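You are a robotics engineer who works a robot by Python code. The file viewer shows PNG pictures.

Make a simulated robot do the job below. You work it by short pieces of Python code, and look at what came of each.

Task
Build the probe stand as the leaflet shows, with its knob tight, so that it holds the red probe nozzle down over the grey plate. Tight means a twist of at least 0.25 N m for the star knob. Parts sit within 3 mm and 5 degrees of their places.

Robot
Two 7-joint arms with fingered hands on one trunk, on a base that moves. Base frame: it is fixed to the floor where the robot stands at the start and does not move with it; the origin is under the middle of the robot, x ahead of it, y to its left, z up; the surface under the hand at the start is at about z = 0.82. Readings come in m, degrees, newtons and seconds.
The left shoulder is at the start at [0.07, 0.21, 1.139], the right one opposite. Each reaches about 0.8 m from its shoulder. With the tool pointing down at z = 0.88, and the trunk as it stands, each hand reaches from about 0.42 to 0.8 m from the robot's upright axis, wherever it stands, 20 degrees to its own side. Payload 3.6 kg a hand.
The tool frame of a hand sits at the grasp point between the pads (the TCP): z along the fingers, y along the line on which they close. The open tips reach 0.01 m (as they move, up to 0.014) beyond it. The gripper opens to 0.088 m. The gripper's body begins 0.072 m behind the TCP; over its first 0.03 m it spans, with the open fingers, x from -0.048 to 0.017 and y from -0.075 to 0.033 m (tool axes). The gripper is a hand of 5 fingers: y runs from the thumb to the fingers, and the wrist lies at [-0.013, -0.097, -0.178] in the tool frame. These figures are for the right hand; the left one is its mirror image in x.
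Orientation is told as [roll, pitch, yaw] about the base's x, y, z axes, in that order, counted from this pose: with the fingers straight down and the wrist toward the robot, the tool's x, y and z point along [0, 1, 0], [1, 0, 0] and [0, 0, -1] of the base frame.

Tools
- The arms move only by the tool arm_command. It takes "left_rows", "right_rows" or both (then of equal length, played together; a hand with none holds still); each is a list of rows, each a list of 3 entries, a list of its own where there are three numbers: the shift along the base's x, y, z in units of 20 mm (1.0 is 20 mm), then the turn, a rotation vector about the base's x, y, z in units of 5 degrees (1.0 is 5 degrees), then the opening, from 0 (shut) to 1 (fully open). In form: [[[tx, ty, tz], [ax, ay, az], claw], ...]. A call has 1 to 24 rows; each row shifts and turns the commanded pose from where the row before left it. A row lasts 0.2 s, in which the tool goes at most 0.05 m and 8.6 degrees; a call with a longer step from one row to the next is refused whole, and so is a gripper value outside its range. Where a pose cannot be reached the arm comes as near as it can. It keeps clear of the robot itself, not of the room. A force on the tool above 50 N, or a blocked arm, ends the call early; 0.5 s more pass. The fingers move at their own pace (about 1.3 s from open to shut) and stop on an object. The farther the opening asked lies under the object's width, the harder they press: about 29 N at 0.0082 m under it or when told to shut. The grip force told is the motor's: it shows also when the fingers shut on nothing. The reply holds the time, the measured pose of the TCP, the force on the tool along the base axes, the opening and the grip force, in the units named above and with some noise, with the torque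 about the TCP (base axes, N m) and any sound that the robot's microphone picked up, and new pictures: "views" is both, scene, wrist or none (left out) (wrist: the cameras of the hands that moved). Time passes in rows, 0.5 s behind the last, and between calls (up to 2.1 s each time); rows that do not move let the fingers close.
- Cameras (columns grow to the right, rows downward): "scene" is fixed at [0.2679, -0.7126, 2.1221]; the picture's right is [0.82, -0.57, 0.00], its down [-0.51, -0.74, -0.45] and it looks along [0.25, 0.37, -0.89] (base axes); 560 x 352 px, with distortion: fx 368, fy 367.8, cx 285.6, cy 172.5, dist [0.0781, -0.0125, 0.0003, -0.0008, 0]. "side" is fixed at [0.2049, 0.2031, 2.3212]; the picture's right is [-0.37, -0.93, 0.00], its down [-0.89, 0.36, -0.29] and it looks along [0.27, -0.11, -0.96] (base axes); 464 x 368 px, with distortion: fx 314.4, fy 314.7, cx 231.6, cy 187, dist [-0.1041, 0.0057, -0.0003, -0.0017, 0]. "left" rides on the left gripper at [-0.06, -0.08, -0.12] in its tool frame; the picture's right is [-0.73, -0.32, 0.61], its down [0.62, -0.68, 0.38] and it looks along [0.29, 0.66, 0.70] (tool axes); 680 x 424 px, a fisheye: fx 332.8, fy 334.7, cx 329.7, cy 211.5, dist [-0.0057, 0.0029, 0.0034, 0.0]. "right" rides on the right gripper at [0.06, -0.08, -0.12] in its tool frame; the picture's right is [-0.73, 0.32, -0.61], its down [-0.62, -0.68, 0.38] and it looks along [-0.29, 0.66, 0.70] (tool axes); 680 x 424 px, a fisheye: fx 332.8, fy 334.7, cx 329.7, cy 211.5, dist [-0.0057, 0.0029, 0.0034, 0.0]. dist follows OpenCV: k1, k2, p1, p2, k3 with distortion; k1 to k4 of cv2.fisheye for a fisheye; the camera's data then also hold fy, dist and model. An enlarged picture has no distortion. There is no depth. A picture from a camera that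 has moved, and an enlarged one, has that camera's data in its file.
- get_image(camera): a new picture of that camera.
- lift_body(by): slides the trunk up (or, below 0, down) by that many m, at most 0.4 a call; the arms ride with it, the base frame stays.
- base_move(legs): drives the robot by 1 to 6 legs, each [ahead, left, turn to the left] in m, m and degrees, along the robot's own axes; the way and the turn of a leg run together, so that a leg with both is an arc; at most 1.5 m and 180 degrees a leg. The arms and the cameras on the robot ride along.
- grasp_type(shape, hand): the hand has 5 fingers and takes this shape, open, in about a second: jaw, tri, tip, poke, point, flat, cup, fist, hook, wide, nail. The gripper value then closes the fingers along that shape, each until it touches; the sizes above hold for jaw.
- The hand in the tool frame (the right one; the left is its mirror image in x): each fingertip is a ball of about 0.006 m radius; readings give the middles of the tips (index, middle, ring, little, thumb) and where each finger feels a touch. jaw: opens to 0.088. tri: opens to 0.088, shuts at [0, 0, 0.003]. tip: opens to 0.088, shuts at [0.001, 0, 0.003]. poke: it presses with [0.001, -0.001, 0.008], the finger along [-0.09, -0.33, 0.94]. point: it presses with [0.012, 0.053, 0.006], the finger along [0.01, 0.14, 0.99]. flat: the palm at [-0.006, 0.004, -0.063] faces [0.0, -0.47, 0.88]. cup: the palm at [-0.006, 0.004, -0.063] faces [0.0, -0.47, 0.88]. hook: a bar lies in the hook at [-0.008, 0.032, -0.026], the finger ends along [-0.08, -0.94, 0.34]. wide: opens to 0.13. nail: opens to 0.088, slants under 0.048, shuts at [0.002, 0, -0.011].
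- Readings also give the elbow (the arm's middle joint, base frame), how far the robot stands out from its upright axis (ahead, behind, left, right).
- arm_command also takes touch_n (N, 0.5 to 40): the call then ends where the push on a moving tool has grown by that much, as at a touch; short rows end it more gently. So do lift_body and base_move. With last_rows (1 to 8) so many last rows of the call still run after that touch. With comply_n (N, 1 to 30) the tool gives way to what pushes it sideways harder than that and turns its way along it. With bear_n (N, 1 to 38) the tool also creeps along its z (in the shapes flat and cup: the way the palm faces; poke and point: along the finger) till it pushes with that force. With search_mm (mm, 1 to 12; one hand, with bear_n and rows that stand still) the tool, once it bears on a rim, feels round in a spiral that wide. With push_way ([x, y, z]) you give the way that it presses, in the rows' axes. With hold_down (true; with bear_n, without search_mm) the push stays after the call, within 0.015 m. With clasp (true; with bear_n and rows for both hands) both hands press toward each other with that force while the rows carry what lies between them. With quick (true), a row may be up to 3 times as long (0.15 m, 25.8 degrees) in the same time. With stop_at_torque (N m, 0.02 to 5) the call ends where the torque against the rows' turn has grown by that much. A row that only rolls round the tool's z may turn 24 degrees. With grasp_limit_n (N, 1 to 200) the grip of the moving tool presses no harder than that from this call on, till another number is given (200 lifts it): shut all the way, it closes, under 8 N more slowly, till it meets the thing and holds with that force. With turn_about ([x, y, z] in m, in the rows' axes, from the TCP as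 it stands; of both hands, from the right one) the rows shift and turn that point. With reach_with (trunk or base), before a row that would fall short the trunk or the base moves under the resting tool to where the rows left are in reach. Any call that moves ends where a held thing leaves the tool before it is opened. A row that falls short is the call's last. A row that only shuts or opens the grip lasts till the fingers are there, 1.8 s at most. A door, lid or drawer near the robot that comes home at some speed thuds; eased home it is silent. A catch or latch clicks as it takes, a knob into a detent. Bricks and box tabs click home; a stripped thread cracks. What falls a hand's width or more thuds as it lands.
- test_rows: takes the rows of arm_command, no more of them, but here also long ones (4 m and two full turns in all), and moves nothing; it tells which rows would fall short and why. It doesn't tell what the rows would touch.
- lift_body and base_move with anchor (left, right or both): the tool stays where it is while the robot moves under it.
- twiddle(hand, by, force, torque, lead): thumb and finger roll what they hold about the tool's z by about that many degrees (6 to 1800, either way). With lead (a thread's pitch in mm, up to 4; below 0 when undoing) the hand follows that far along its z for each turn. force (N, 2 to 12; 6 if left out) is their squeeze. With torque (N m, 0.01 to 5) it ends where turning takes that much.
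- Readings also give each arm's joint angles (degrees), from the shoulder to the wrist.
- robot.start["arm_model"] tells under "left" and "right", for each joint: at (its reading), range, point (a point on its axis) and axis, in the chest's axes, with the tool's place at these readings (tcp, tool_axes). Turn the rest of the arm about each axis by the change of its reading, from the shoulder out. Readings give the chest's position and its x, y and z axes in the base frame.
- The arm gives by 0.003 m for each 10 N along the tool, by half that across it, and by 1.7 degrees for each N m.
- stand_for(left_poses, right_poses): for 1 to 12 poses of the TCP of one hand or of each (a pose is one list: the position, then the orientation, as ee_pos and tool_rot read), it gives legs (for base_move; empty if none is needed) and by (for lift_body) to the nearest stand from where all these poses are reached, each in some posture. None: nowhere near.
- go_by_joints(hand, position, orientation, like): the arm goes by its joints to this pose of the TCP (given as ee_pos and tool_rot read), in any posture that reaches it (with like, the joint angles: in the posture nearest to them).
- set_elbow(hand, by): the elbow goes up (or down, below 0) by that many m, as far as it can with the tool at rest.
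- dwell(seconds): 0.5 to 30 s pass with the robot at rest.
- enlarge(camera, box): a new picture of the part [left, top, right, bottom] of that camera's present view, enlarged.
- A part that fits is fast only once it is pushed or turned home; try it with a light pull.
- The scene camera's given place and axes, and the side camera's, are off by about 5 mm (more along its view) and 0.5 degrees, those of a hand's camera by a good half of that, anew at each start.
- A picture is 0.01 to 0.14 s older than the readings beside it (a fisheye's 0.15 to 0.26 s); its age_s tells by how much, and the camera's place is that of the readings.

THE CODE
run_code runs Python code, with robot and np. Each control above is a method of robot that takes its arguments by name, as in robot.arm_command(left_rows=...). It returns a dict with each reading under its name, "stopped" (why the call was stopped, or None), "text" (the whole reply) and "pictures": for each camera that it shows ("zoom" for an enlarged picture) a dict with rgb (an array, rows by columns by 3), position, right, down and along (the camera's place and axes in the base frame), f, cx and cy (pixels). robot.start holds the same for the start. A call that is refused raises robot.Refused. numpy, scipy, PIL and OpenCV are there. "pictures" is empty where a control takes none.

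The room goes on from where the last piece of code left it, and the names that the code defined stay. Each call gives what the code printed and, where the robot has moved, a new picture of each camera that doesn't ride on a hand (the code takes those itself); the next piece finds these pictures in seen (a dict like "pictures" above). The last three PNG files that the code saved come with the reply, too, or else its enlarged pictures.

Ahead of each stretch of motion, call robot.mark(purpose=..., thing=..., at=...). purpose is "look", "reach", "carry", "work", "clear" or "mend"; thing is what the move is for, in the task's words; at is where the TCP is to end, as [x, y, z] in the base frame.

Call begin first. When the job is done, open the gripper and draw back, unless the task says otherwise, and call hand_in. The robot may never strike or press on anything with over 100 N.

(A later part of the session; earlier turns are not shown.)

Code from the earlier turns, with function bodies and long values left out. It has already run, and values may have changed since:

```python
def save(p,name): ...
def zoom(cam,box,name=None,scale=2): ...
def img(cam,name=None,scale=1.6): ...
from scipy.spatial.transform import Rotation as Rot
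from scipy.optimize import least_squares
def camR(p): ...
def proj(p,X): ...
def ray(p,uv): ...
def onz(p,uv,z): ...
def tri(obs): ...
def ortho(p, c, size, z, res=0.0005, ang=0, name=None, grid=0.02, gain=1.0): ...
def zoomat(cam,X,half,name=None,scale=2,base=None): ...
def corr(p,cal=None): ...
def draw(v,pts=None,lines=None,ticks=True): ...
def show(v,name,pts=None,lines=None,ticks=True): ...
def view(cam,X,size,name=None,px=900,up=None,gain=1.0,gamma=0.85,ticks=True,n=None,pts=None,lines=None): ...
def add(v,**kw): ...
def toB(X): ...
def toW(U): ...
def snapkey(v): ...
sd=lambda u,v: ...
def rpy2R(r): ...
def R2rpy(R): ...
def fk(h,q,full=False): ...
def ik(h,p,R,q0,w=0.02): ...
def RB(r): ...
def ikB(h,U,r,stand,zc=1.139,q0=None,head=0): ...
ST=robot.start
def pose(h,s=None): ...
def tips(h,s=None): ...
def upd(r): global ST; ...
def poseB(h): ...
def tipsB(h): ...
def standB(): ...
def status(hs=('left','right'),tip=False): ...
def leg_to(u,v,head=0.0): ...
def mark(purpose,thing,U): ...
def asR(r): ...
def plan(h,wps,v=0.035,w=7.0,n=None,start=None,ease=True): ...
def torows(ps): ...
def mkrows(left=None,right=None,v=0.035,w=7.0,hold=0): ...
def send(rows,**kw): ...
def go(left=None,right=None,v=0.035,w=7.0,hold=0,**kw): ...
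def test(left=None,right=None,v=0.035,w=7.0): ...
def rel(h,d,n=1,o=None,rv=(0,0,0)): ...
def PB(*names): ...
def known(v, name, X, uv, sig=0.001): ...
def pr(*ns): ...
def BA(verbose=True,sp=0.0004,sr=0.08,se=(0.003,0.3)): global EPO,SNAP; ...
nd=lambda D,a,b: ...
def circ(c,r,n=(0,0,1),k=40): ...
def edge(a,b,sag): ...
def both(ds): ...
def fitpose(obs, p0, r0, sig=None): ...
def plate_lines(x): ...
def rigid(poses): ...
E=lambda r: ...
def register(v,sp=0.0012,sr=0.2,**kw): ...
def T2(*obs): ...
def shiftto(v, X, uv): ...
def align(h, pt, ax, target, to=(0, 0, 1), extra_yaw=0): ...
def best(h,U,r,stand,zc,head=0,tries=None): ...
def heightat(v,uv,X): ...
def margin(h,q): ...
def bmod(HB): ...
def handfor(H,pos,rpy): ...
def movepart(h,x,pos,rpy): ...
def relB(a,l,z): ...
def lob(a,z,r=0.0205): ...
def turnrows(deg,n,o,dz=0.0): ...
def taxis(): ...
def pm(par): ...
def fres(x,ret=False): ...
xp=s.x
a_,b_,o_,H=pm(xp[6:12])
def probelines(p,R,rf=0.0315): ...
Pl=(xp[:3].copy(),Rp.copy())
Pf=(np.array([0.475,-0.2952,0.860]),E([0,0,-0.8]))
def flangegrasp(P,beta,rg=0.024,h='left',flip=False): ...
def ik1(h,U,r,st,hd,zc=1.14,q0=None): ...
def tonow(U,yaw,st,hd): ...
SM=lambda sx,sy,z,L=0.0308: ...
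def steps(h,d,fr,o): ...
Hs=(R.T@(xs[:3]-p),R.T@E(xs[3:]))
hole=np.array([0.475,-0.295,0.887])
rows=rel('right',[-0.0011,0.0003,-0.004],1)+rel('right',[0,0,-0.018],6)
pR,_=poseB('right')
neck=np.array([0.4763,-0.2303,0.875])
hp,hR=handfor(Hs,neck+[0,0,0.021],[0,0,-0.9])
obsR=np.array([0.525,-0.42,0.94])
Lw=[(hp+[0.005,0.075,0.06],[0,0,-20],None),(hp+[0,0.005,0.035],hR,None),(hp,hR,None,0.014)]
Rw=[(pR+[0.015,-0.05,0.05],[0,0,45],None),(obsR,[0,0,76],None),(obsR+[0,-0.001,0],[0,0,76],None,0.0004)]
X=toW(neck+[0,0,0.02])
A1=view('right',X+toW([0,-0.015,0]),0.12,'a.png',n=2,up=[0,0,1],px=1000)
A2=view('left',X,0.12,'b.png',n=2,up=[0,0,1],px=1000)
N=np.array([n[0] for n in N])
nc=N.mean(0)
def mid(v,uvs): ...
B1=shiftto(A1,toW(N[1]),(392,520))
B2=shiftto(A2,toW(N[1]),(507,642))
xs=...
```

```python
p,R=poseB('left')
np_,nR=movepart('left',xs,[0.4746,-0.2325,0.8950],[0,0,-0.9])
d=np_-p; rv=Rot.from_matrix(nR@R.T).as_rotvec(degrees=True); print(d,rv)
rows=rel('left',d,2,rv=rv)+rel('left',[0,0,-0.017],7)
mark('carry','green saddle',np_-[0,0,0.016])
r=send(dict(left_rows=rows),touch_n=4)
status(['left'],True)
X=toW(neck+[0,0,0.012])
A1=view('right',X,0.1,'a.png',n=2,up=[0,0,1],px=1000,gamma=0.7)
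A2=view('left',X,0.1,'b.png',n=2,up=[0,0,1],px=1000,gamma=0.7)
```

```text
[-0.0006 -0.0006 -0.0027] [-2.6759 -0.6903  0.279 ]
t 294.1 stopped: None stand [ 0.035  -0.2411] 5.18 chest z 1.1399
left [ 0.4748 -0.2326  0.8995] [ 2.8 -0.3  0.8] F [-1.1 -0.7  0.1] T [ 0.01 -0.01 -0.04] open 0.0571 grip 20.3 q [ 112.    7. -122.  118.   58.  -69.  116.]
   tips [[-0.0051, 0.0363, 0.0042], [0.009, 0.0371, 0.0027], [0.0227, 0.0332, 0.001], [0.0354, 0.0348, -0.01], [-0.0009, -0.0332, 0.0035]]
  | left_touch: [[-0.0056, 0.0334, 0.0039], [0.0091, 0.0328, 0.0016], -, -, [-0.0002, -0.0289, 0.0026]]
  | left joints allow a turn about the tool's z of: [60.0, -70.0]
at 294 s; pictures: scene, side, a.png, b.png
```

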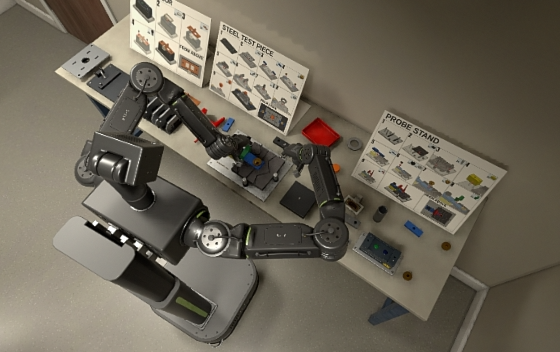

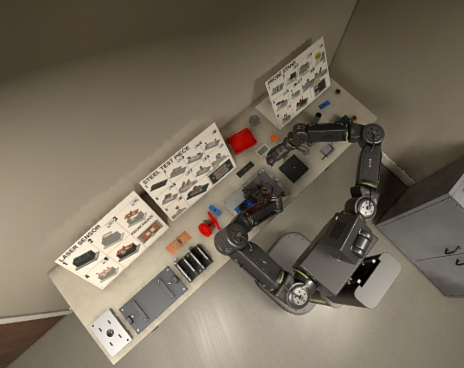

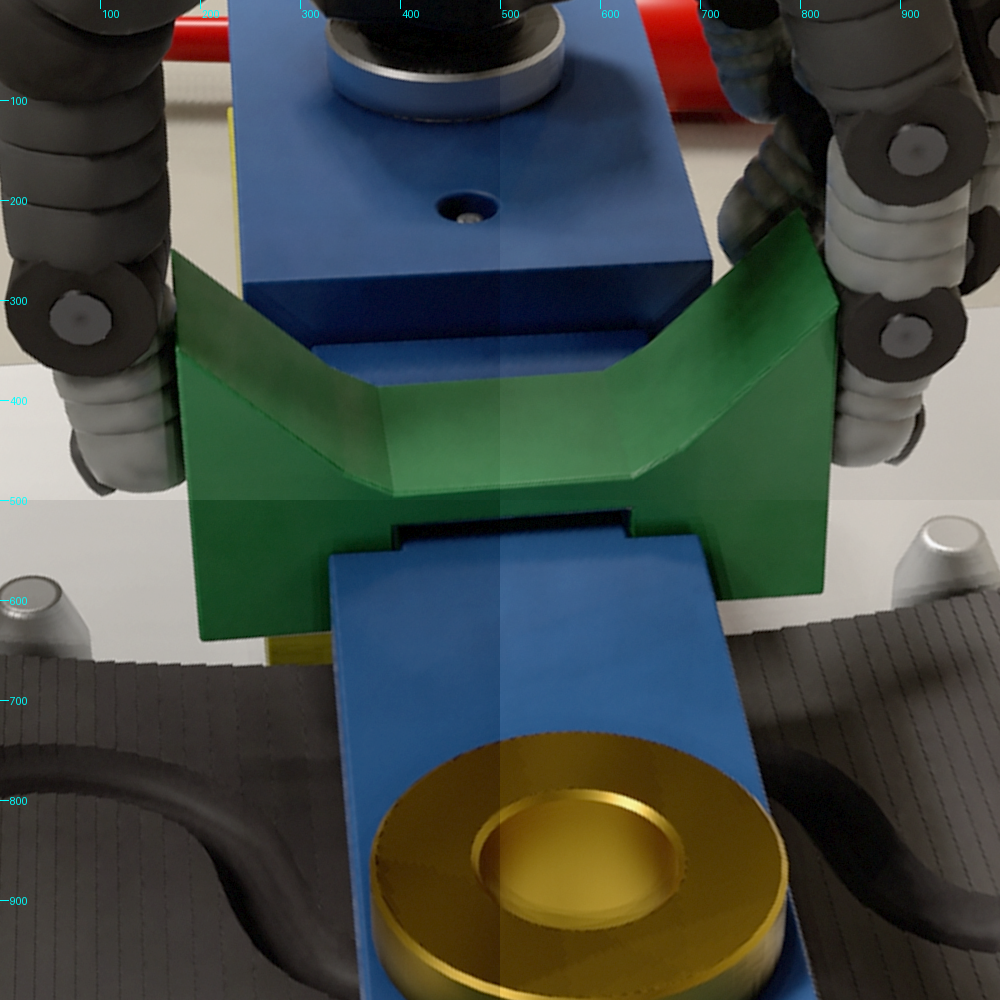

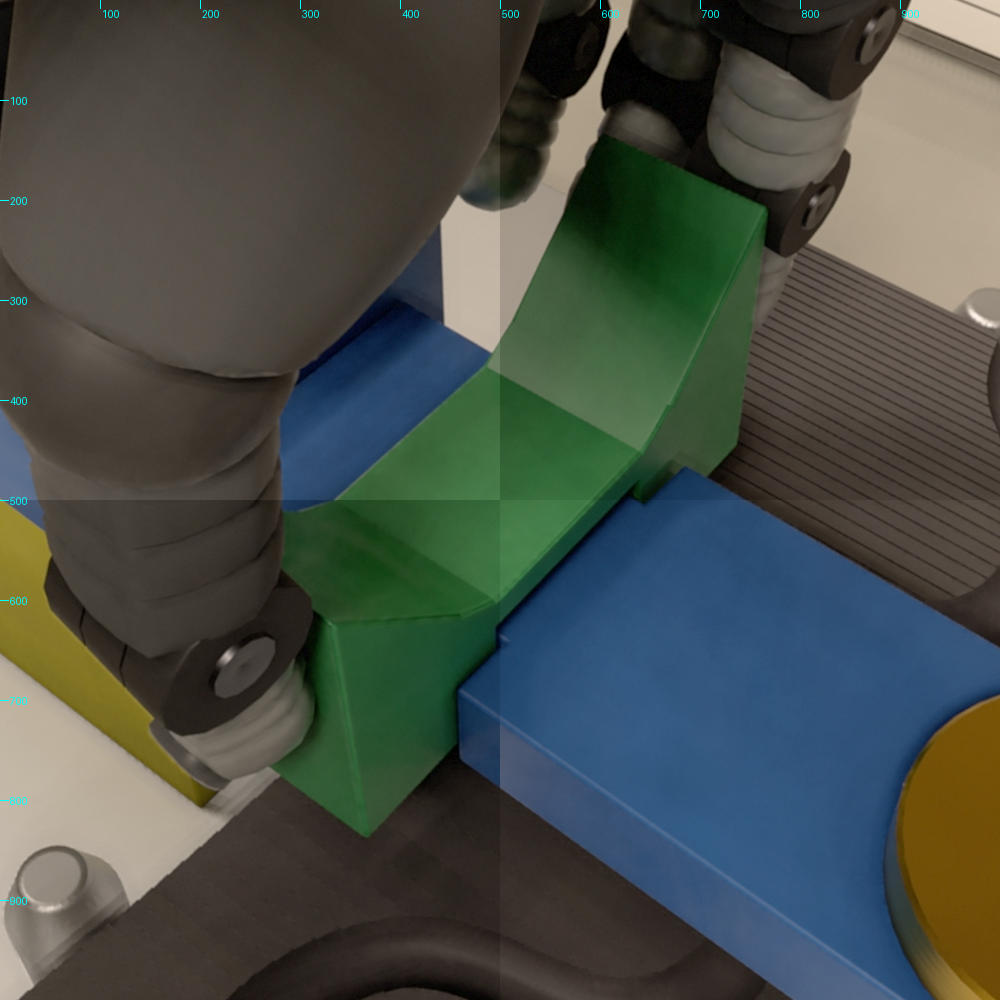

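```python
r=send(dict(left_rows=rel('left',[0,0,-0.003],2)),touch_n=2.5)
status(['left'])
p,R=poseB('left')
mark('clear','green saddle',p+[0,0,0.04])
r=send(dict(left_rows=rel('left',[0,0,0],1,o=0.92)+rel('left',[0,0,0.012],1,o=0.92)+rel('left',[0,0,0.03],1,o=0.92)))
status(['left'])
A1=view('right',X,0.1,'a.png',n=2,up=[0,0,1],px=1000,gamma=0.7)
A2=view('left',X,0.1,'b.png',n=2,up=[0,0,1],px=1000,gamma=0.7)
Pl=(Pl[0]+[0.001,-0.0005,0],Pl[1])
beta=48
g0=flangegrasp(Pl,beta,rg=0.026); g1=flangegrasp(Pf,beta,rg=0.026)
print(g0[0],R2rpy(g0[1]),g1[0],R2rpy(g1[1]))
pre=g0[0]-g0[1][:,2]*0.05
p,R=poseB('left')
Rm=Rot.from_rotvec(Rot.from_matrix(g0[1]@R.T).as_rotvec()*0.2).as_matrix()@R
Rm2=Rot.from_rotvec(Rot.from_matrix(g0[1]@R.T).as_rotvec()*0.8).as_matrix()@R
Lw=[(p+[0,0.04,0.035],Rm,0.8),(pre+[-0.01,-0.03,0.055],Rm2,0.55),(pre,g0[1],0.52,0.02)]
test(left=Lw,w=8)
S,hd=standB(); q=np.array(ST['left_joint angles'],float)
for P_,R_,o in plan('left',Lw,w=8):
    q,e1,e2=ikB('left',P_,R_,S,1.14,q,hd); print(P_.round(3),q.round(0),round(e1,1),'cam',(P_+R_@[-0.06,-0.08,-0.12]).round(3))
```

```text
t 295.1 stopped: stopped in row 2 (left hand): the force on the tool changed by as much as was asked; the commanded pose now lies on the row's line, as far along as the tool got stand [ 0.035  -0.2411] 5.18 chest z 1.1399
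left [ 0.4751 -0.2329  0.8993] [ 3.  -0.1  0.9] F [-0.6 -0.1 -0.1] T [-0.02  0.04  0.  ] open 0.0576 grip 20.4 q [ 112.    7. -122.  118.   58.  -69.  115.]
  | left_touch: [[-0.0051, 0.0337, 0.0039], [0.0087, 0.0331, 0.0019], -, -, [-0.0006, -0.029, 0.0031]]
  | left joints allow a turn about the tool's z of: [60.0, -70.0]
  | stopped in row 2 (left hand): the force on the tool changed by as much as was asked; the commanded pose now lies on the row's line, as far along as the tool got
t 297.0 stopped: None stand [ 0.035  -0.2411] 5.18 chest z 1.1399
left [ 0.4732 -0.2328  0.9402] [ 2.8 -0.2  0.7] F [-0.8 -0.3  0. ] T [-0.01 -0.01  0.  ] open 0.0776 grip 0.0 q [ 116.   10. -117.  119.   65.  -70.  111.]
  | left joints allow a turn about the tool's z of: [60.0, -70.0]
[0.5081 0.0295 0.8711] [ 54.3907  22.3094 -82.1197] [ 0.4918 -0.235   0.9506] [-42.      14.9462 -90.8   ]
15 rows: every row is in reach
left fingertips at the last pose, as now bent (base frame): [[0.453, 0.145, 0.874], [0.463, 0.145, 0.885], [0.47, 0.145, 0.897], [0.469, 0.137, 0.914], [0.414, 0.22, 0.914]]
[ 0.473 -0.233  0.94 ] [ 121.    7. -122.  118.   67.  -65.  113.] 0.0 cam [ 0.394 -0.3    1.057]
[ 0.473 -0.225  0.947] [ 123.    7. -123.  119.   67.  -63.  110.] 0.0 cam [ 0.388 -0.292  1.06 ]
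[ 0.473 -0.21   0.96 ] [ 125.   10. -123.  122.   65.  -63.  103.] 0.0 cam [ 0.378 -0.275  1.066]
[ 0.473 -0.196  0.973] [ 127.   13. -123.  125.   64.  -63.   95.] 0.0 cam [ 0.369 -0.257  1.071]
[ 0.472 -0.175  0.973] [ 127.   17. -124.  128.   59.  -63.   88.] 0.0 cam [ 0.358 -0.232  1.064]
[ 0.47  -0.153  0.97 ] [ 126.   21. -125.  131.   54.  -64.   81.] 0.0 cam [ 0.349 -0.203  1.055]
[ 0.468 -0.132  0.967] [ 124.   27. -126.  135.   49.  -65.   72.] 0.0 cam [ 0.34  -0.174  1.045]
[ 0.467 -0.11   0.965] [ 121.   34. -125.  137.   44.  -65.   61.] 0.0 cam [ 0.332 -0.143  1.036]
[ 0.465 -0.088  0.962] [ 117.   42. -123.  140.   40.  -66.   49.] 0.0 cam [ 0.325 -0.111  1.028]
[ 0.463 -0.066  0.959] [ 111.   50. -119.  142.   37.  -65.   34.] 0.0 cam [ 0.32  -0.078  1.021]
[ 0.462 -0.044  0.956] [ 104.   58. -114.  143.   35.  -63.   19.] 0.0 cam [ 0.316 -0.045  1.014]
[ 0.46  -0.023  0.954] [  97.   66. -108.  144.   35.  -59.    4.] 0.0 cam [ 0.314 -0.011  1.008]
[ 0.462 -0.01   0.94 ] [  89.   70. -103.  143.   34.  -56.   -8.] 0.0 cam [0.316 0.012 0.992]
[ 0.465 -0.001  0.923] [ 81.  72. -99. 141.  32. -51. -17.] 0.0 cam [0.321 0.031 0.974]
[0.468 0.008 0.906] [ 75.  74. -95. 139.  31. -47. -26.] 0.0 cam [0.326 0.051 0.956]
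[0.469 0.013 0.898] [ 70.  75. -92. 137.  31. -45. -32.] 0.0 cam [0.329 0.06  0.948]
at 297 s; pictures: scene, side, a.png, b.png
```

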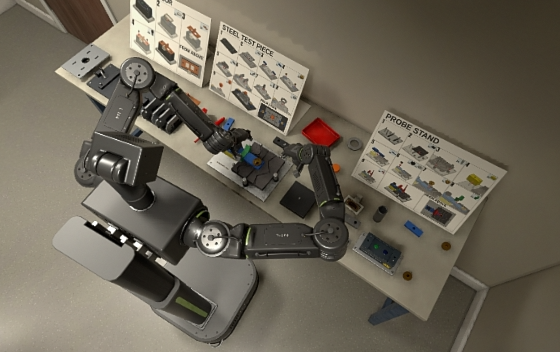

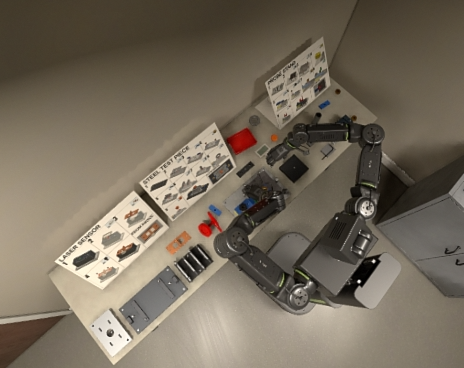

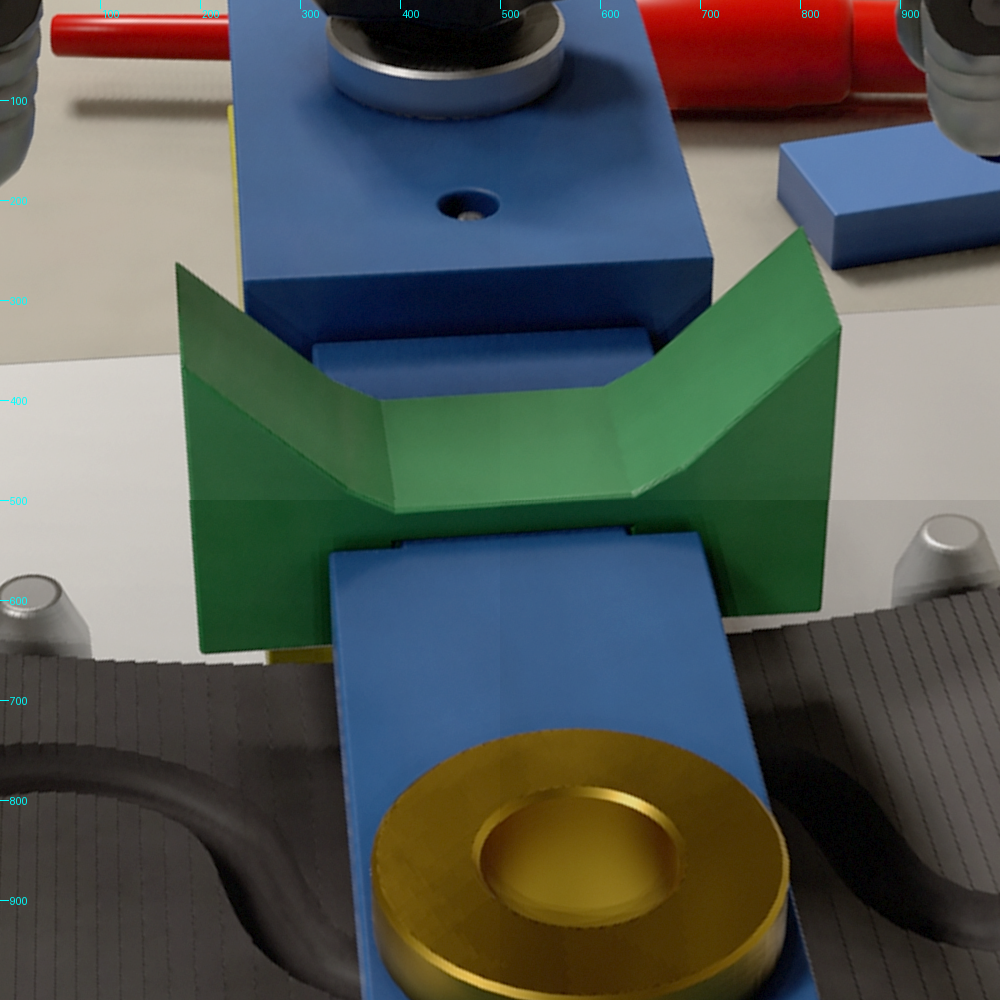

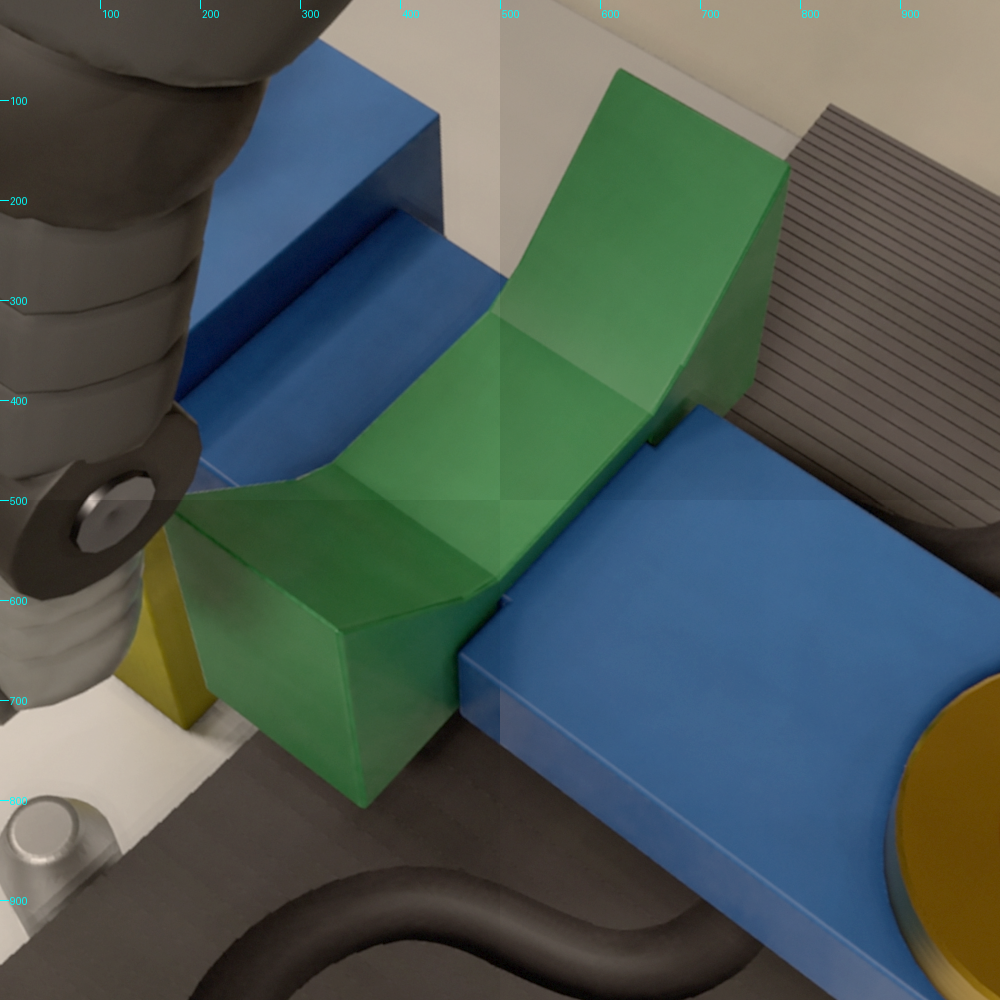

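```python
pre=g0[0]-g0[1][:,2]*0.04
Lw=[(p+[0.015,0.04,0.035],Rm,0.8),(np.array([0.50,-0.03,0.96]),Rm2,0.55),(pre,g0[1],0.52,0.02)]
test(left=Lw,w=8)
mark('reach','red probe',g0[0])
r=go(left=Lw,w=8,hold=2)
status(['left'],True); print(pre,R2rpy(g0[1]))
fc=Pl[0]+Pl[1]@(o_+a_*0.068)
L=probelines(*Pl,rf=0.036)
A2=view('left',toW(fc+[-0.01,-0.015,0]),0.17,'a.png',n=3,up=[0,0,1],px=1000,lines=L)
A1=view('right',toW(fc+[-0.03,-0.01,0.02]),0.2,'b.png',n=2,up=[0,0,1],px=1000,lines=L)
```

```text
16 rows: every row is in reach
left fingertips at the last pose, as now bent (base frame): [[0.459, 0.151, 0.869], [0.469, 0.151, 0.88], [0.476, 0.151, 0.892], [0.475, 0.143, 0.909], [0.42, 0.227, 0.909]]
t 301.5 stopped: None stand [ 0.035  -0.2411] 5.18 chest z 1.1343
left [0.4786 0.0182 0.8924] [ 54.2  22.4 -82.3] F [0.2 0.  1.4] T [-0.01  0.04  0.  ] open 0.0463 grip 0.0 q [ 108.   70. -134.  136.   24.  -38.  -16.]
   tips [[-0.0049, 0.0284, 0.0027], [0.0091, 0.0295, 0.0034], [0.0234, 0.0306, 0.0009], [0.0361, 0.0305, -0.0101], [0.0, -0.0303, 0.0024]]
  | left joints allow a turn about the tool's z of: [120.0, -180.0]
[0.4771 0.0163 0.8926] [ 54.3907  22.3094 -82.1197]
at 302 s; pictures: scene, side, a.png, b.png
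```

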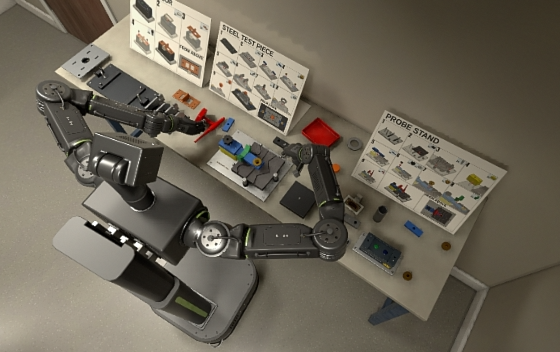

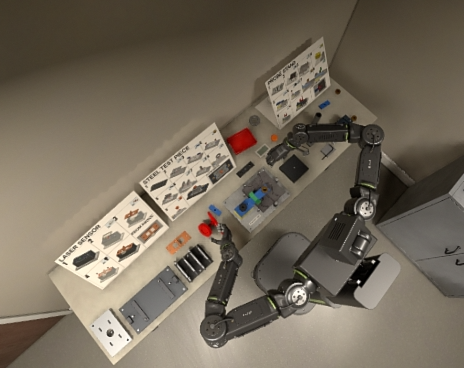

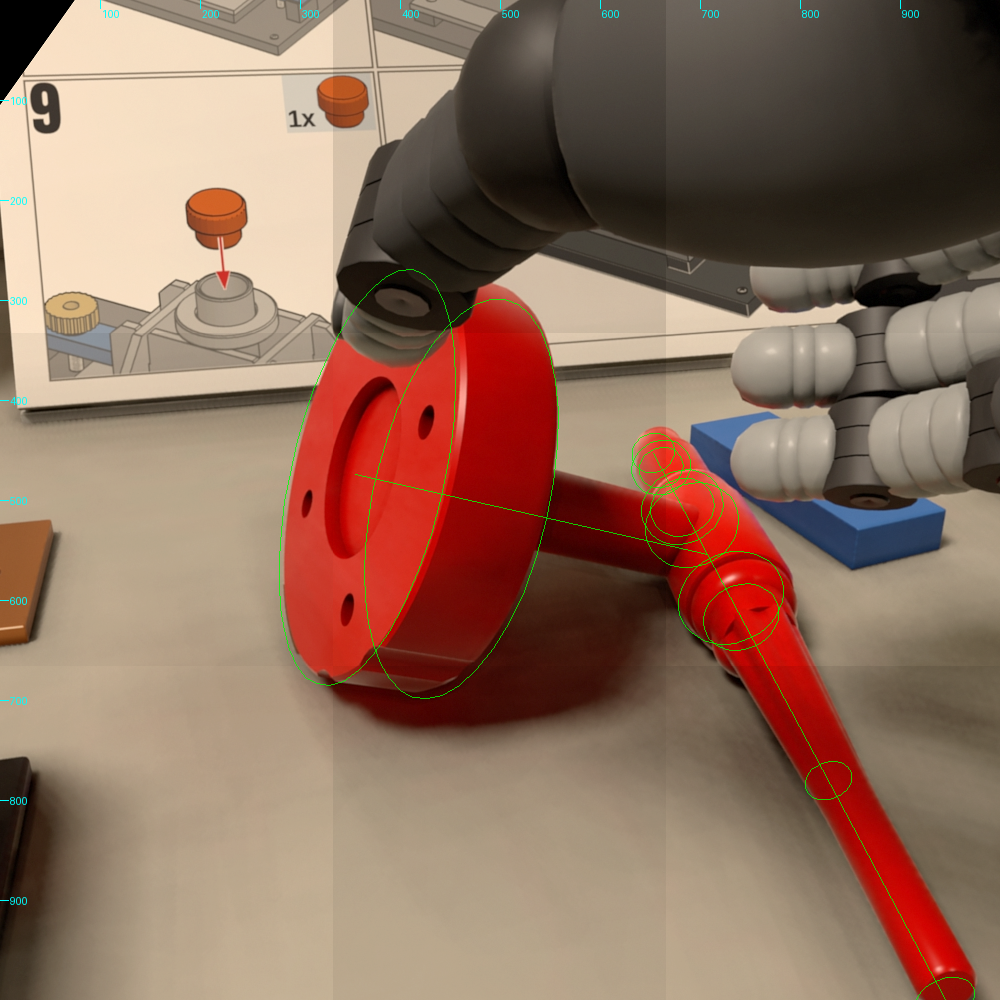

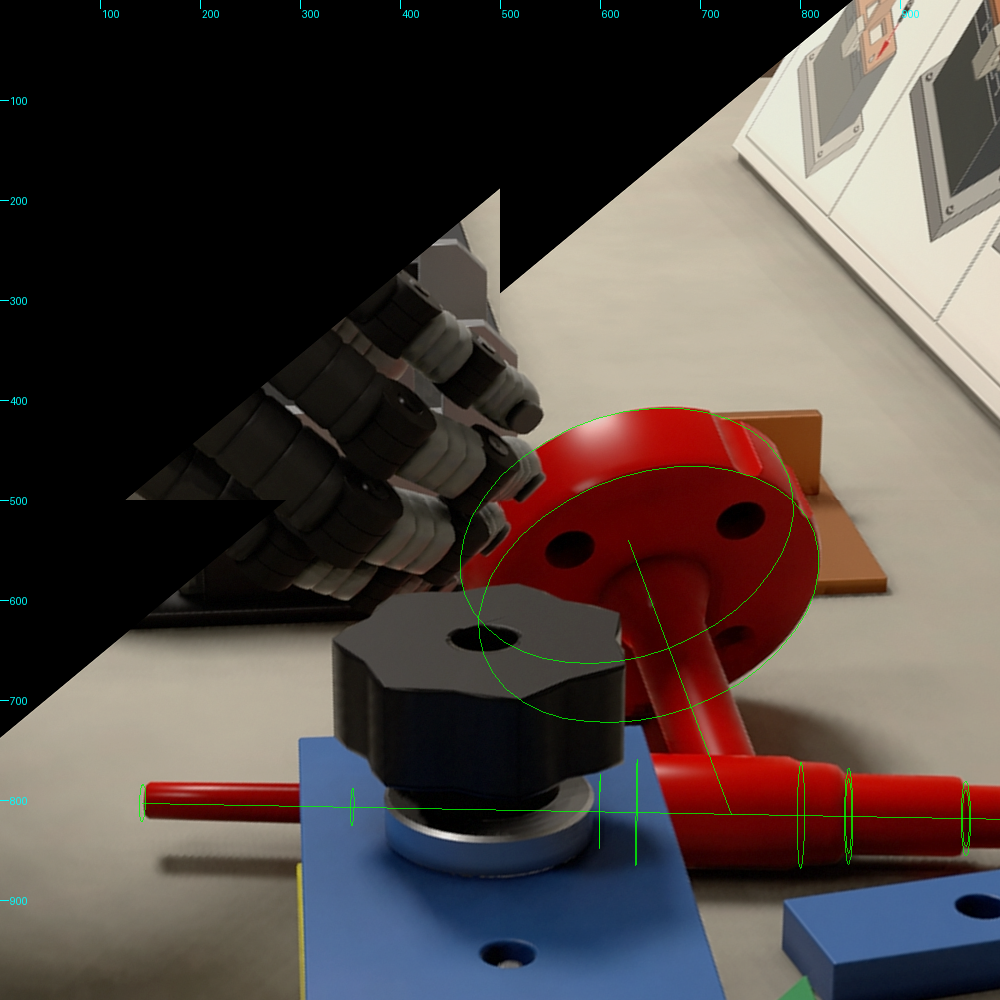

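```python
print(toB(ST['left_elbow']) if 'left_elbow' in ST else [k for k in ST])
p,R=poseB('left'); tg=g0[0]+[0,0,0.001]
d=(tg-pre)+np.array([-0.0007,-0.001,0])
rows=rel('left',d*0.2,1,o=0.52)+rel('left',d*0.6,2,o=0.5)+rel('left',d*0.2,1,o=0.45)
r=send(dict(left_rows=rows),touch_n=6)
status(['left'],True); print(tg)
if not r['stopped']:
    r=send(dict(left_rows=rel('left',[0,0,0],1,o=0)),grasp_limit_n=200)
    status(['left'],True)
A2=view('left',toW(fc+[-0.01,-0.015,0]),0.17,'a.png',n=3,up=[0,0,1],px=1000,lines=L)
A1=view('right',toW(fc+[-0.01,-0.01,0.01]),0.14,'b.png',n=1,up=[0,0,1],px=1000,lines=L)
```

```text
[0.1811 0.2656 1.1572]
t 303.7 stopped: None stand [ 0.035  -0.2411] 5.18 chest z 1.1334
left [0.5093 0.0308 0.872 ] [ 54.2  22.4 -82.3] F [-0.4 -0.6 -0.6] T [ 0.01 -0.03  0.02] open 0.0386 grip 0.1 q [ 101.   68. -128.  128.   25.  -33.  -18.]
   tips [[-0.0055, 0.0245, 0.0042], [0.0098, 0.0246, 0.0029], [0.0232, 0.0262, 0.0012], [0.0357, 0.0279, -0.0101], [0.0001, -0.0258, 0.0019]]
  | left joints allow a turn about the tool's z of: [120.0, -190.0]
[0.5081 0.0295 0.8721]
t 305.3 stopped: None stand [ 0.035  -0.2411] 5.18 chest z 1.1334
left [0.5094 0.0308 0.872 ] [ 54.2  22.4 -82.3] F [-0.3  0.6  0.9] T [ 0.04 -0.01  0.01] open 0.0123 grip 28.6 q [ 101.   68. -128.  128.   25.  -33.  -18.]
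   tips [[-0.004, 0.0109, 0.0028], [0.009, 0.0101, 0.0044], [0.0225, 0.0102, 0.0002], [0.0358, 0.0078, -0.0105], [-0.0008, -0.014, 0.0029]]
  | left_touch: [[-0.0054, 0.0083, 0.0029], [0.0092, 0.0067, 0.003], [0.0218, 0.0058, 0.0007], -, [-0.0013, -0.009, 0.0024]]
  | left joints allow a turn about the tool's z of: [120.0, -190.0]
at 305 s; pictures: scene, side, a.png, b.png
```

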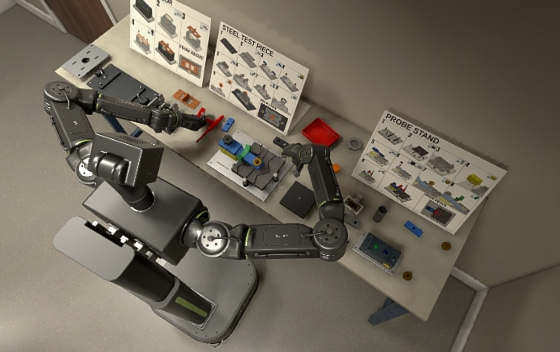

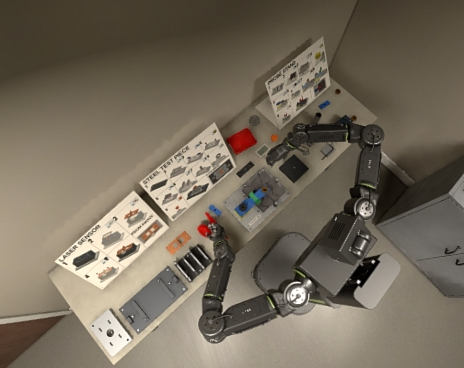

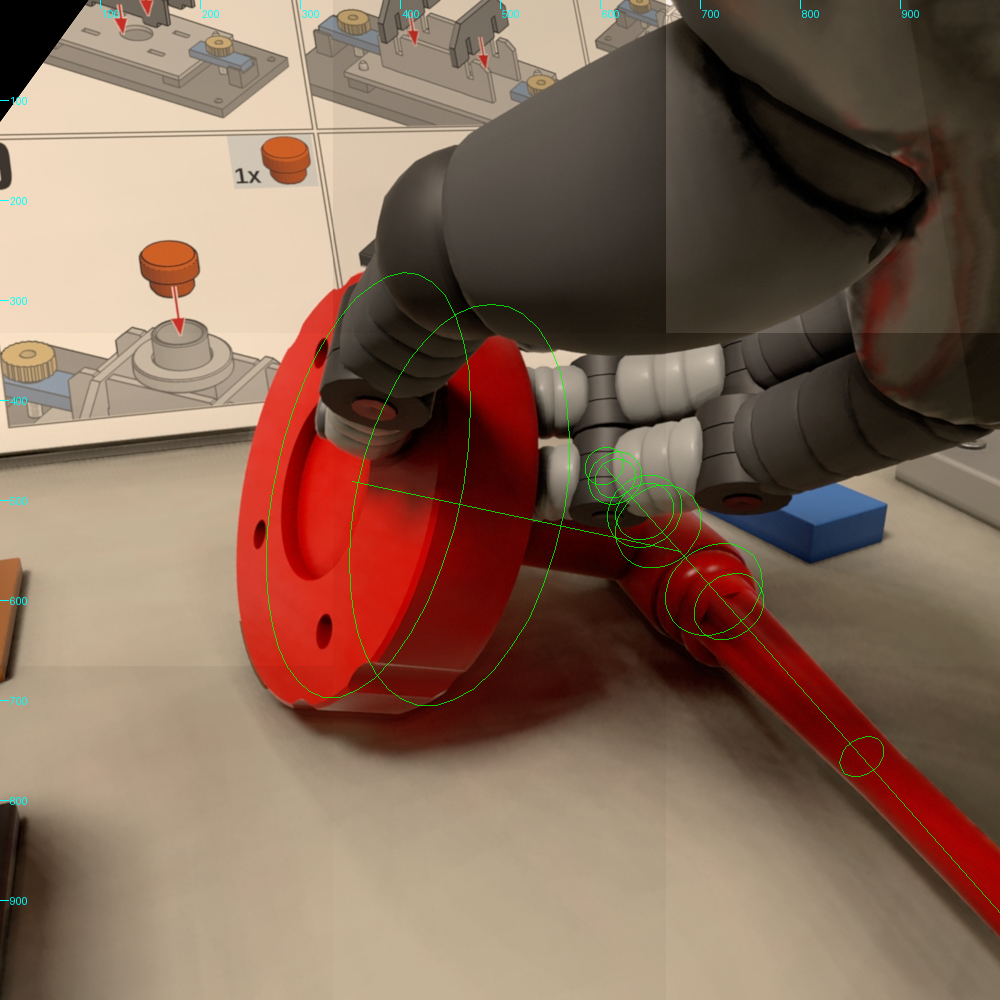

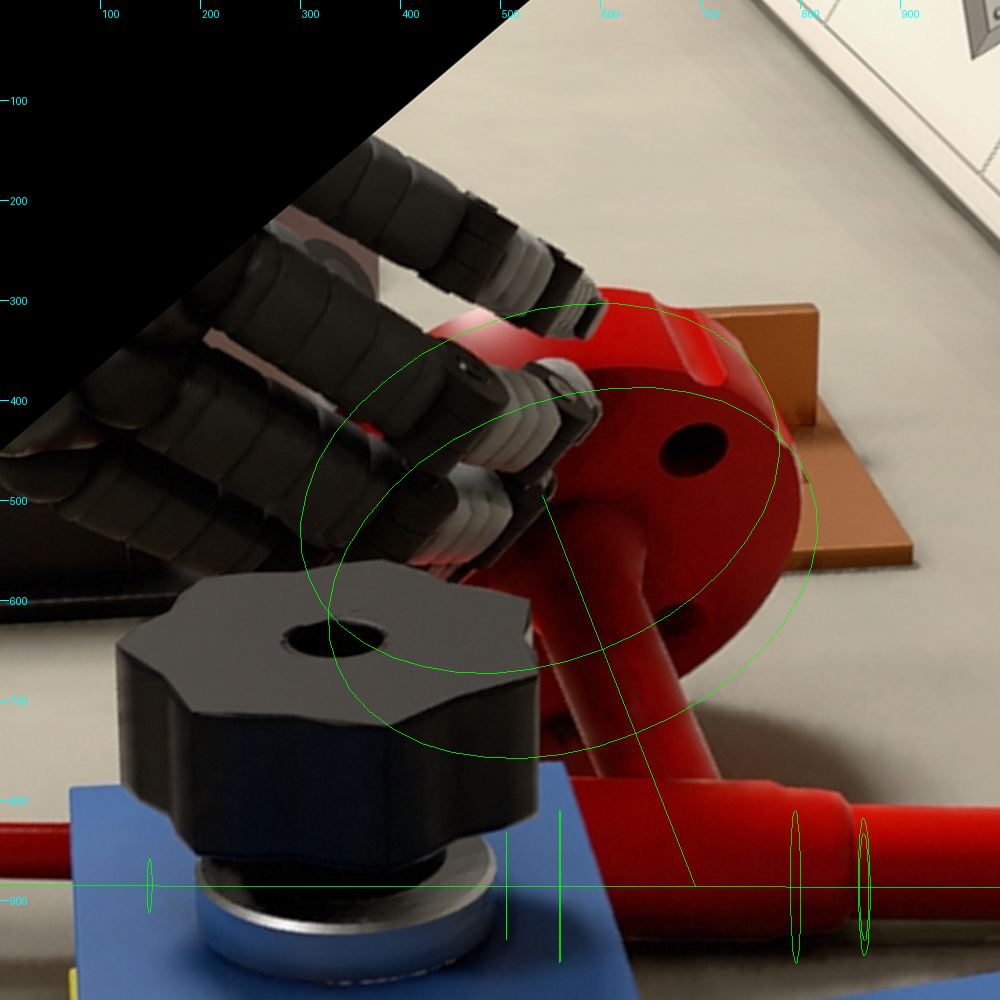

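```python
p,R=poseB('left')
mark('carry','red probe',p+[0,0,0.04])
r=go(left=[(p+[0,0,0.04],None,None)],v=0.014,hold=2)
status(['left'],True)
p,R=poseB('left')
Hp=(g0[1].T@(Pl[0]-g0[0]),g0[1].T@Pl[1])
def probenow():
    p,R=poseB('left'); return p+R@Hp[0],R@Hp[1]
Pn=probenow(); L=probelines(*Pn,rf=0.036); fc=Pn[0]+Pn[1]@(o_+a_*0.068)
A2=view('left',toW(fc+[-0.03,-0.03,-0.01]),0.2,'a.png',n=3,up=[0,0,1],px=1100,lines=L)
A3=view('side',toW(fc+[-0.02,-0.03,0.0]),0.2,'b.png',n=1,px=1000,lines=L)
A4=view('scene',toW(fc+[-0.02,-0.03,0.0]),0.2,'c.png',n=1,px=1000,lines=L)
```

```text
t 306.8 stopped: None stand [ 0.035  -0.2411] 5.18 chest z 1.1372
left [0.5097 0.0311 0.9117] [ 54.1  22.5 -82.2] F [ 0.3  0.2 -0.5] T [ 0.01 -0.   -0.01] open 0.0078 grip 28.9 q [ 102.   70. -122.  130.   37.  -36.  -28.]
   tips [[-0.0052, 0.0112, 0.0037], [0.0106, 0.0092, 0.0044], [0.0229, 0.0085, -0.0016], [0.0358, 0.0078, -0.0105], [-0.0013, -0.0134, 0.0025]]
  | left_touch: [[-0.0052, 0.0086, 0.0033], [0.0096, 0.006, 0.0036], [0.0217, 0.0049, 0.0002], -, [-0.0008, -0.0099, 0.0026]]
  | left joints allow a turn about the tool's z of: [120.0, -180.0]
at 307 s; pictures: scene, side, a.png, b.png, c.png
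```

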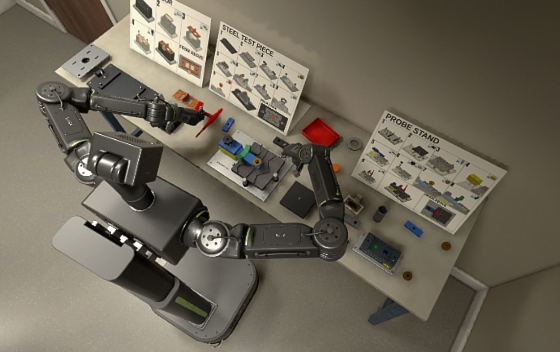

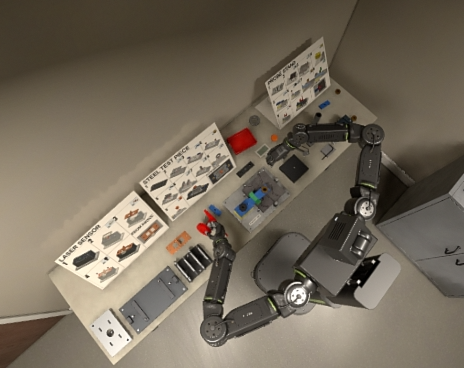

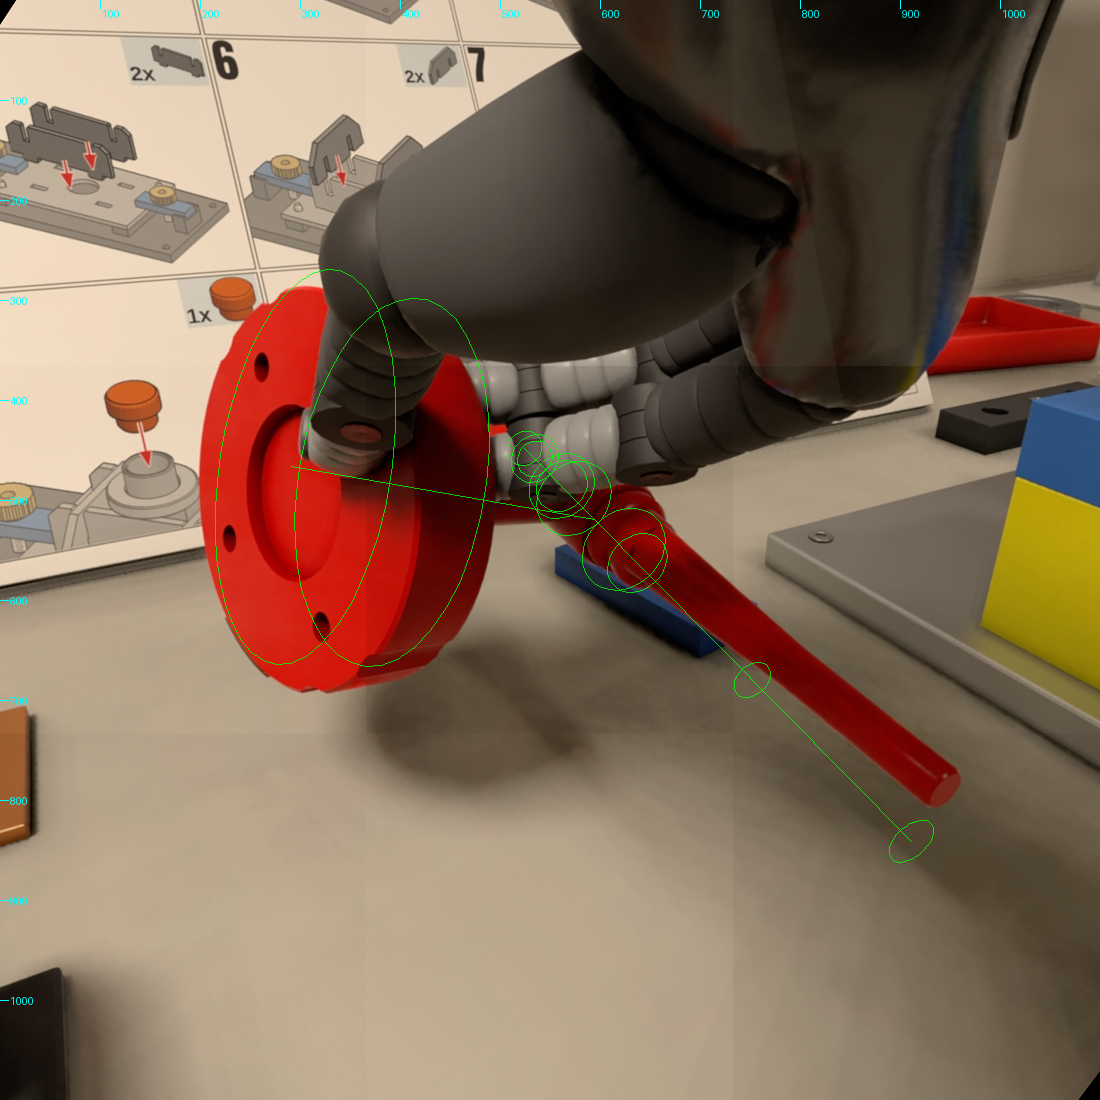

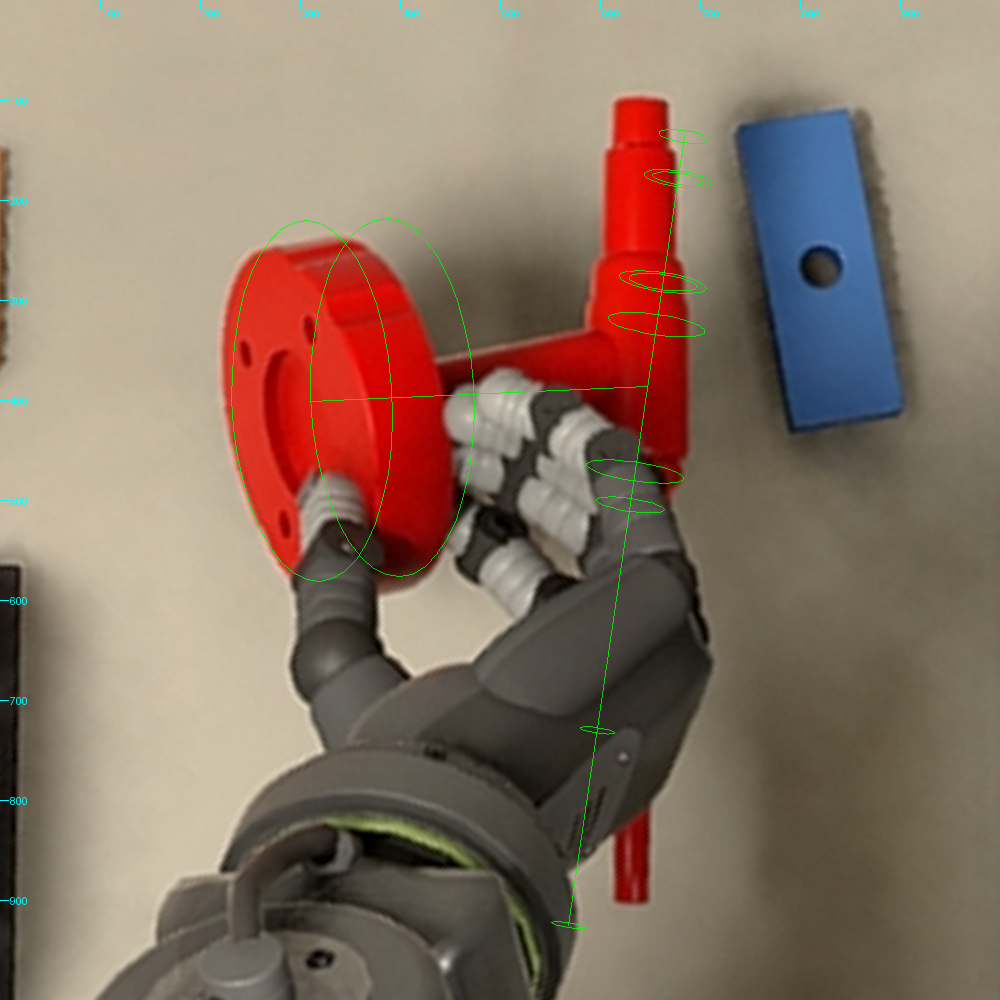

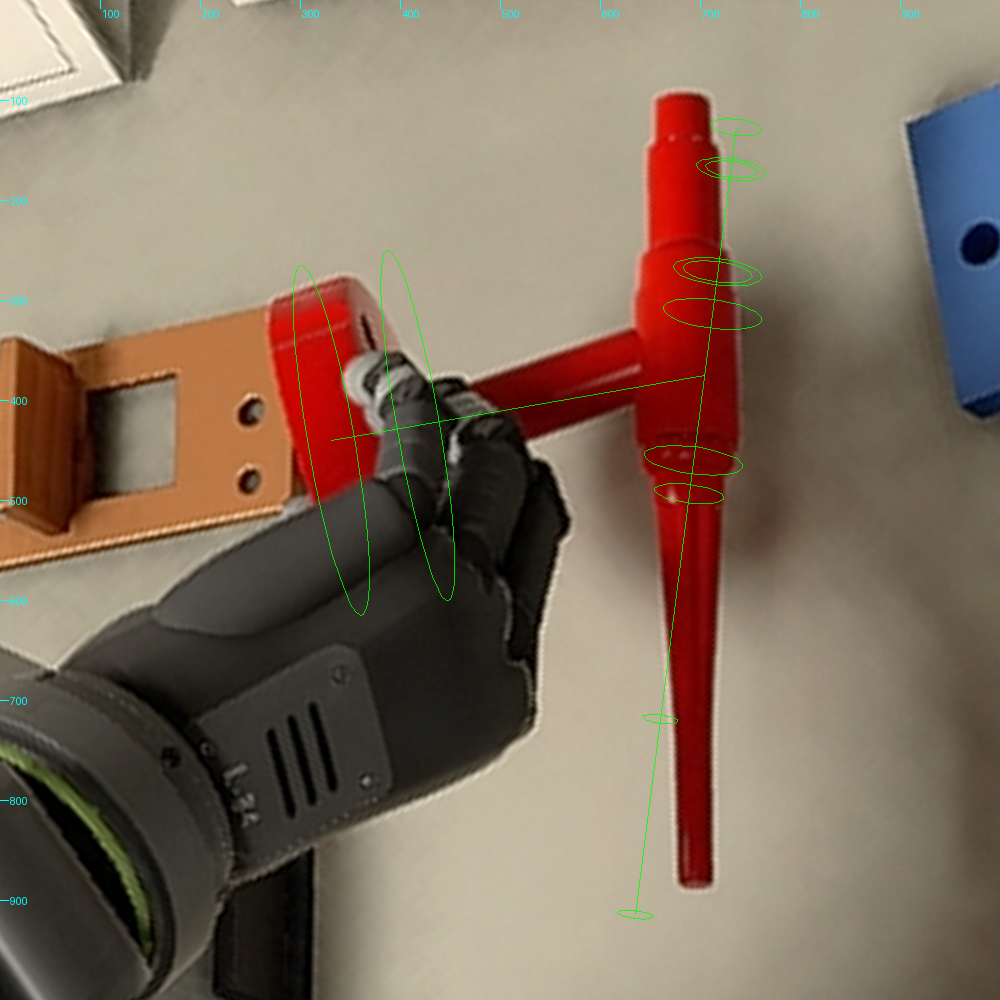

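```python
Lt=xp[12]; TF,TN,LN,LF=3,0,1,2
def fitprobe(ob,P0,ssig=0.001):
    vs=[]; 
    for v,_,_ in ob:
        if not any(v is w for w in vs): vs.append(v)
    def f(x):
        R=Rot.from_rotvec(x[3:6]).as_matrix()@P0[1]; r=[]
        for v,m,uv in ob:
            i=[k for k,w in enumerate(vs) if w is v][0]
            X=toW(x[:3]+R@np.array(m,float)); q=corr(v); d=np.linalg.norm(X-q['position'])
            r.append(((proj(q,X)[0]-uv)*d/v['f']+x[6+2*i:8+2*i])/0.0004)
        r.append(x[6:]/ssig); return np.concatenate(r)
    s=least_squares(f,np.r_[P0[0],0,0,0,np.zeros(2*len(vs))],x_scale=0.001); R=Rot.from_rotvec(s.x[3:6]).as_matrix()@P0[1]
    print('nozzle',s.x[:3],'turn',np.degrees(s.x[3:6]).round(1),'res',np.abs(s.fun).max().round(1),'shifts',(s.x[6:]*1000).round(1)); return s.x[:3],R
Pn2=fitprobe([(A2,[0,0,Lt],(945,788)),(A2,H(xp[9],TF),(262,366)),(A2,H(xp[9],LF),(230,538)),(A2,H(xp[9],LN),(321,626)),
   (A3,[0,0,0],(641,99)),(A3,[0,0,Lt],(632,901)),(A3,H(xp[9],TF),(309,328)),(A3,H(xp[9],LF),(246,353)),(A3,H(xp[9],LN),(285,524)),(A4,[0,0,0],(683,96)),(A4,[0,0,Lt],(696,884))],Pn)
p,R=poseB('left'); Hp=(R.T@(Pn2[0]-p),R.T@Pn2[1])
print('turn in tool axes',R.T@Rot.from_matrix(Pn2[1]@Pn[1].T).as_rotvec(degrees=True))
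g1=handfor(Hp,Pf[0],[0,0,-0.9]); print(g1[0],R2rpy(g1[1]),'wrist',g1[0]+g1[1]@[0.013,-0.097,-0.178],'cam',g1[0]+g1[1]@[-0.06,-0.08,-0.12])
for st,hd in (((0.035,-0.241),5),((0.1,-0.2),0),((0.1,-0.16),-10),((0.08,-0.12),-20),((0.1,-0.12),-20),((0.1,-0.08),-28)):
    print(st,hd,ik1('left',g1[0],g1[1],st,hd,1.14,[93,28,-102,82,136,-68,-12]),ik1('left',g1[0]+[0,0,0.08],g1[1],st,hd,1.14,[93,28,-102,82,136,-68,-12]))
```

```text
nozzle [ 0.5995 -0.022   0.8784] turn [-5.6 -2.2  7.7] res 1.1 shifts [ 0.4 -1.  -0.5  0.9 -0.6  0.7]
turn in tool axes [ 2.7792 -1.6147 -9.1768]
[ 0.4952 -0.2344  0.9489] [-41.3438   6.7638 -95.9937] wrist [ 0.6303 -0.1666  1.0845] cam [ 0.5359 -0.1742  1.0871]
(0.035, -0.241) 5 (array([ 100.,    4., -123.,   57.,  164.,  -81.,  -51.]), np.float64(14.5), 0) (array([ 108.,    9., -118.,   64.,  164.,  -81.,  -44.]), np.float64(28.7), 0)
(0.1, -0.2) 0 (array([  91.,   17., -101.,   79.,  142.,  -75.,  -30.]), np.float64(0.0), 6) (array([  99.,   17., -100.,   80.,  149.,  -79.,  -25.]), np.float64(0.0), 2)
(0.1, -0.16) -10 (array([ 89.,  26., -98.,  86., 138., -70., -22.]), np.float64(0.0), 11) (array([ 98.,  27., -97.,  87., 144., -74., -18.]), np.float64(0.0), 7)
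(0.08, -0.12) -20 (array([ 87.,  34., -97.,  87., 136., -68., -19.]), np.float64(0.0), 13) (array([ 97.,  34., -96.,  88., 142., -73., -15.]), np.float64(0.0), 8)
(0.1, -0.12) -20 (array([ 87.,  35., -96.,  92., 134., -66., -16.]), np.float64(0.0), 15) (array([ 96.,  36., -95.,  93., 141., -70., -11.]), np.float64(0.0), 11)
(0.1, -0.08) -28 (array([ 86.,  41., -94.,  95., 132., -63., -12.]), np.float64(0.0), 18) (array([ 95.,  42., -93.,  96., 138., -67.,  -6.]), np.float64(0.0), 14)
at 307 s; pictures: none, as the robot has not moved
```

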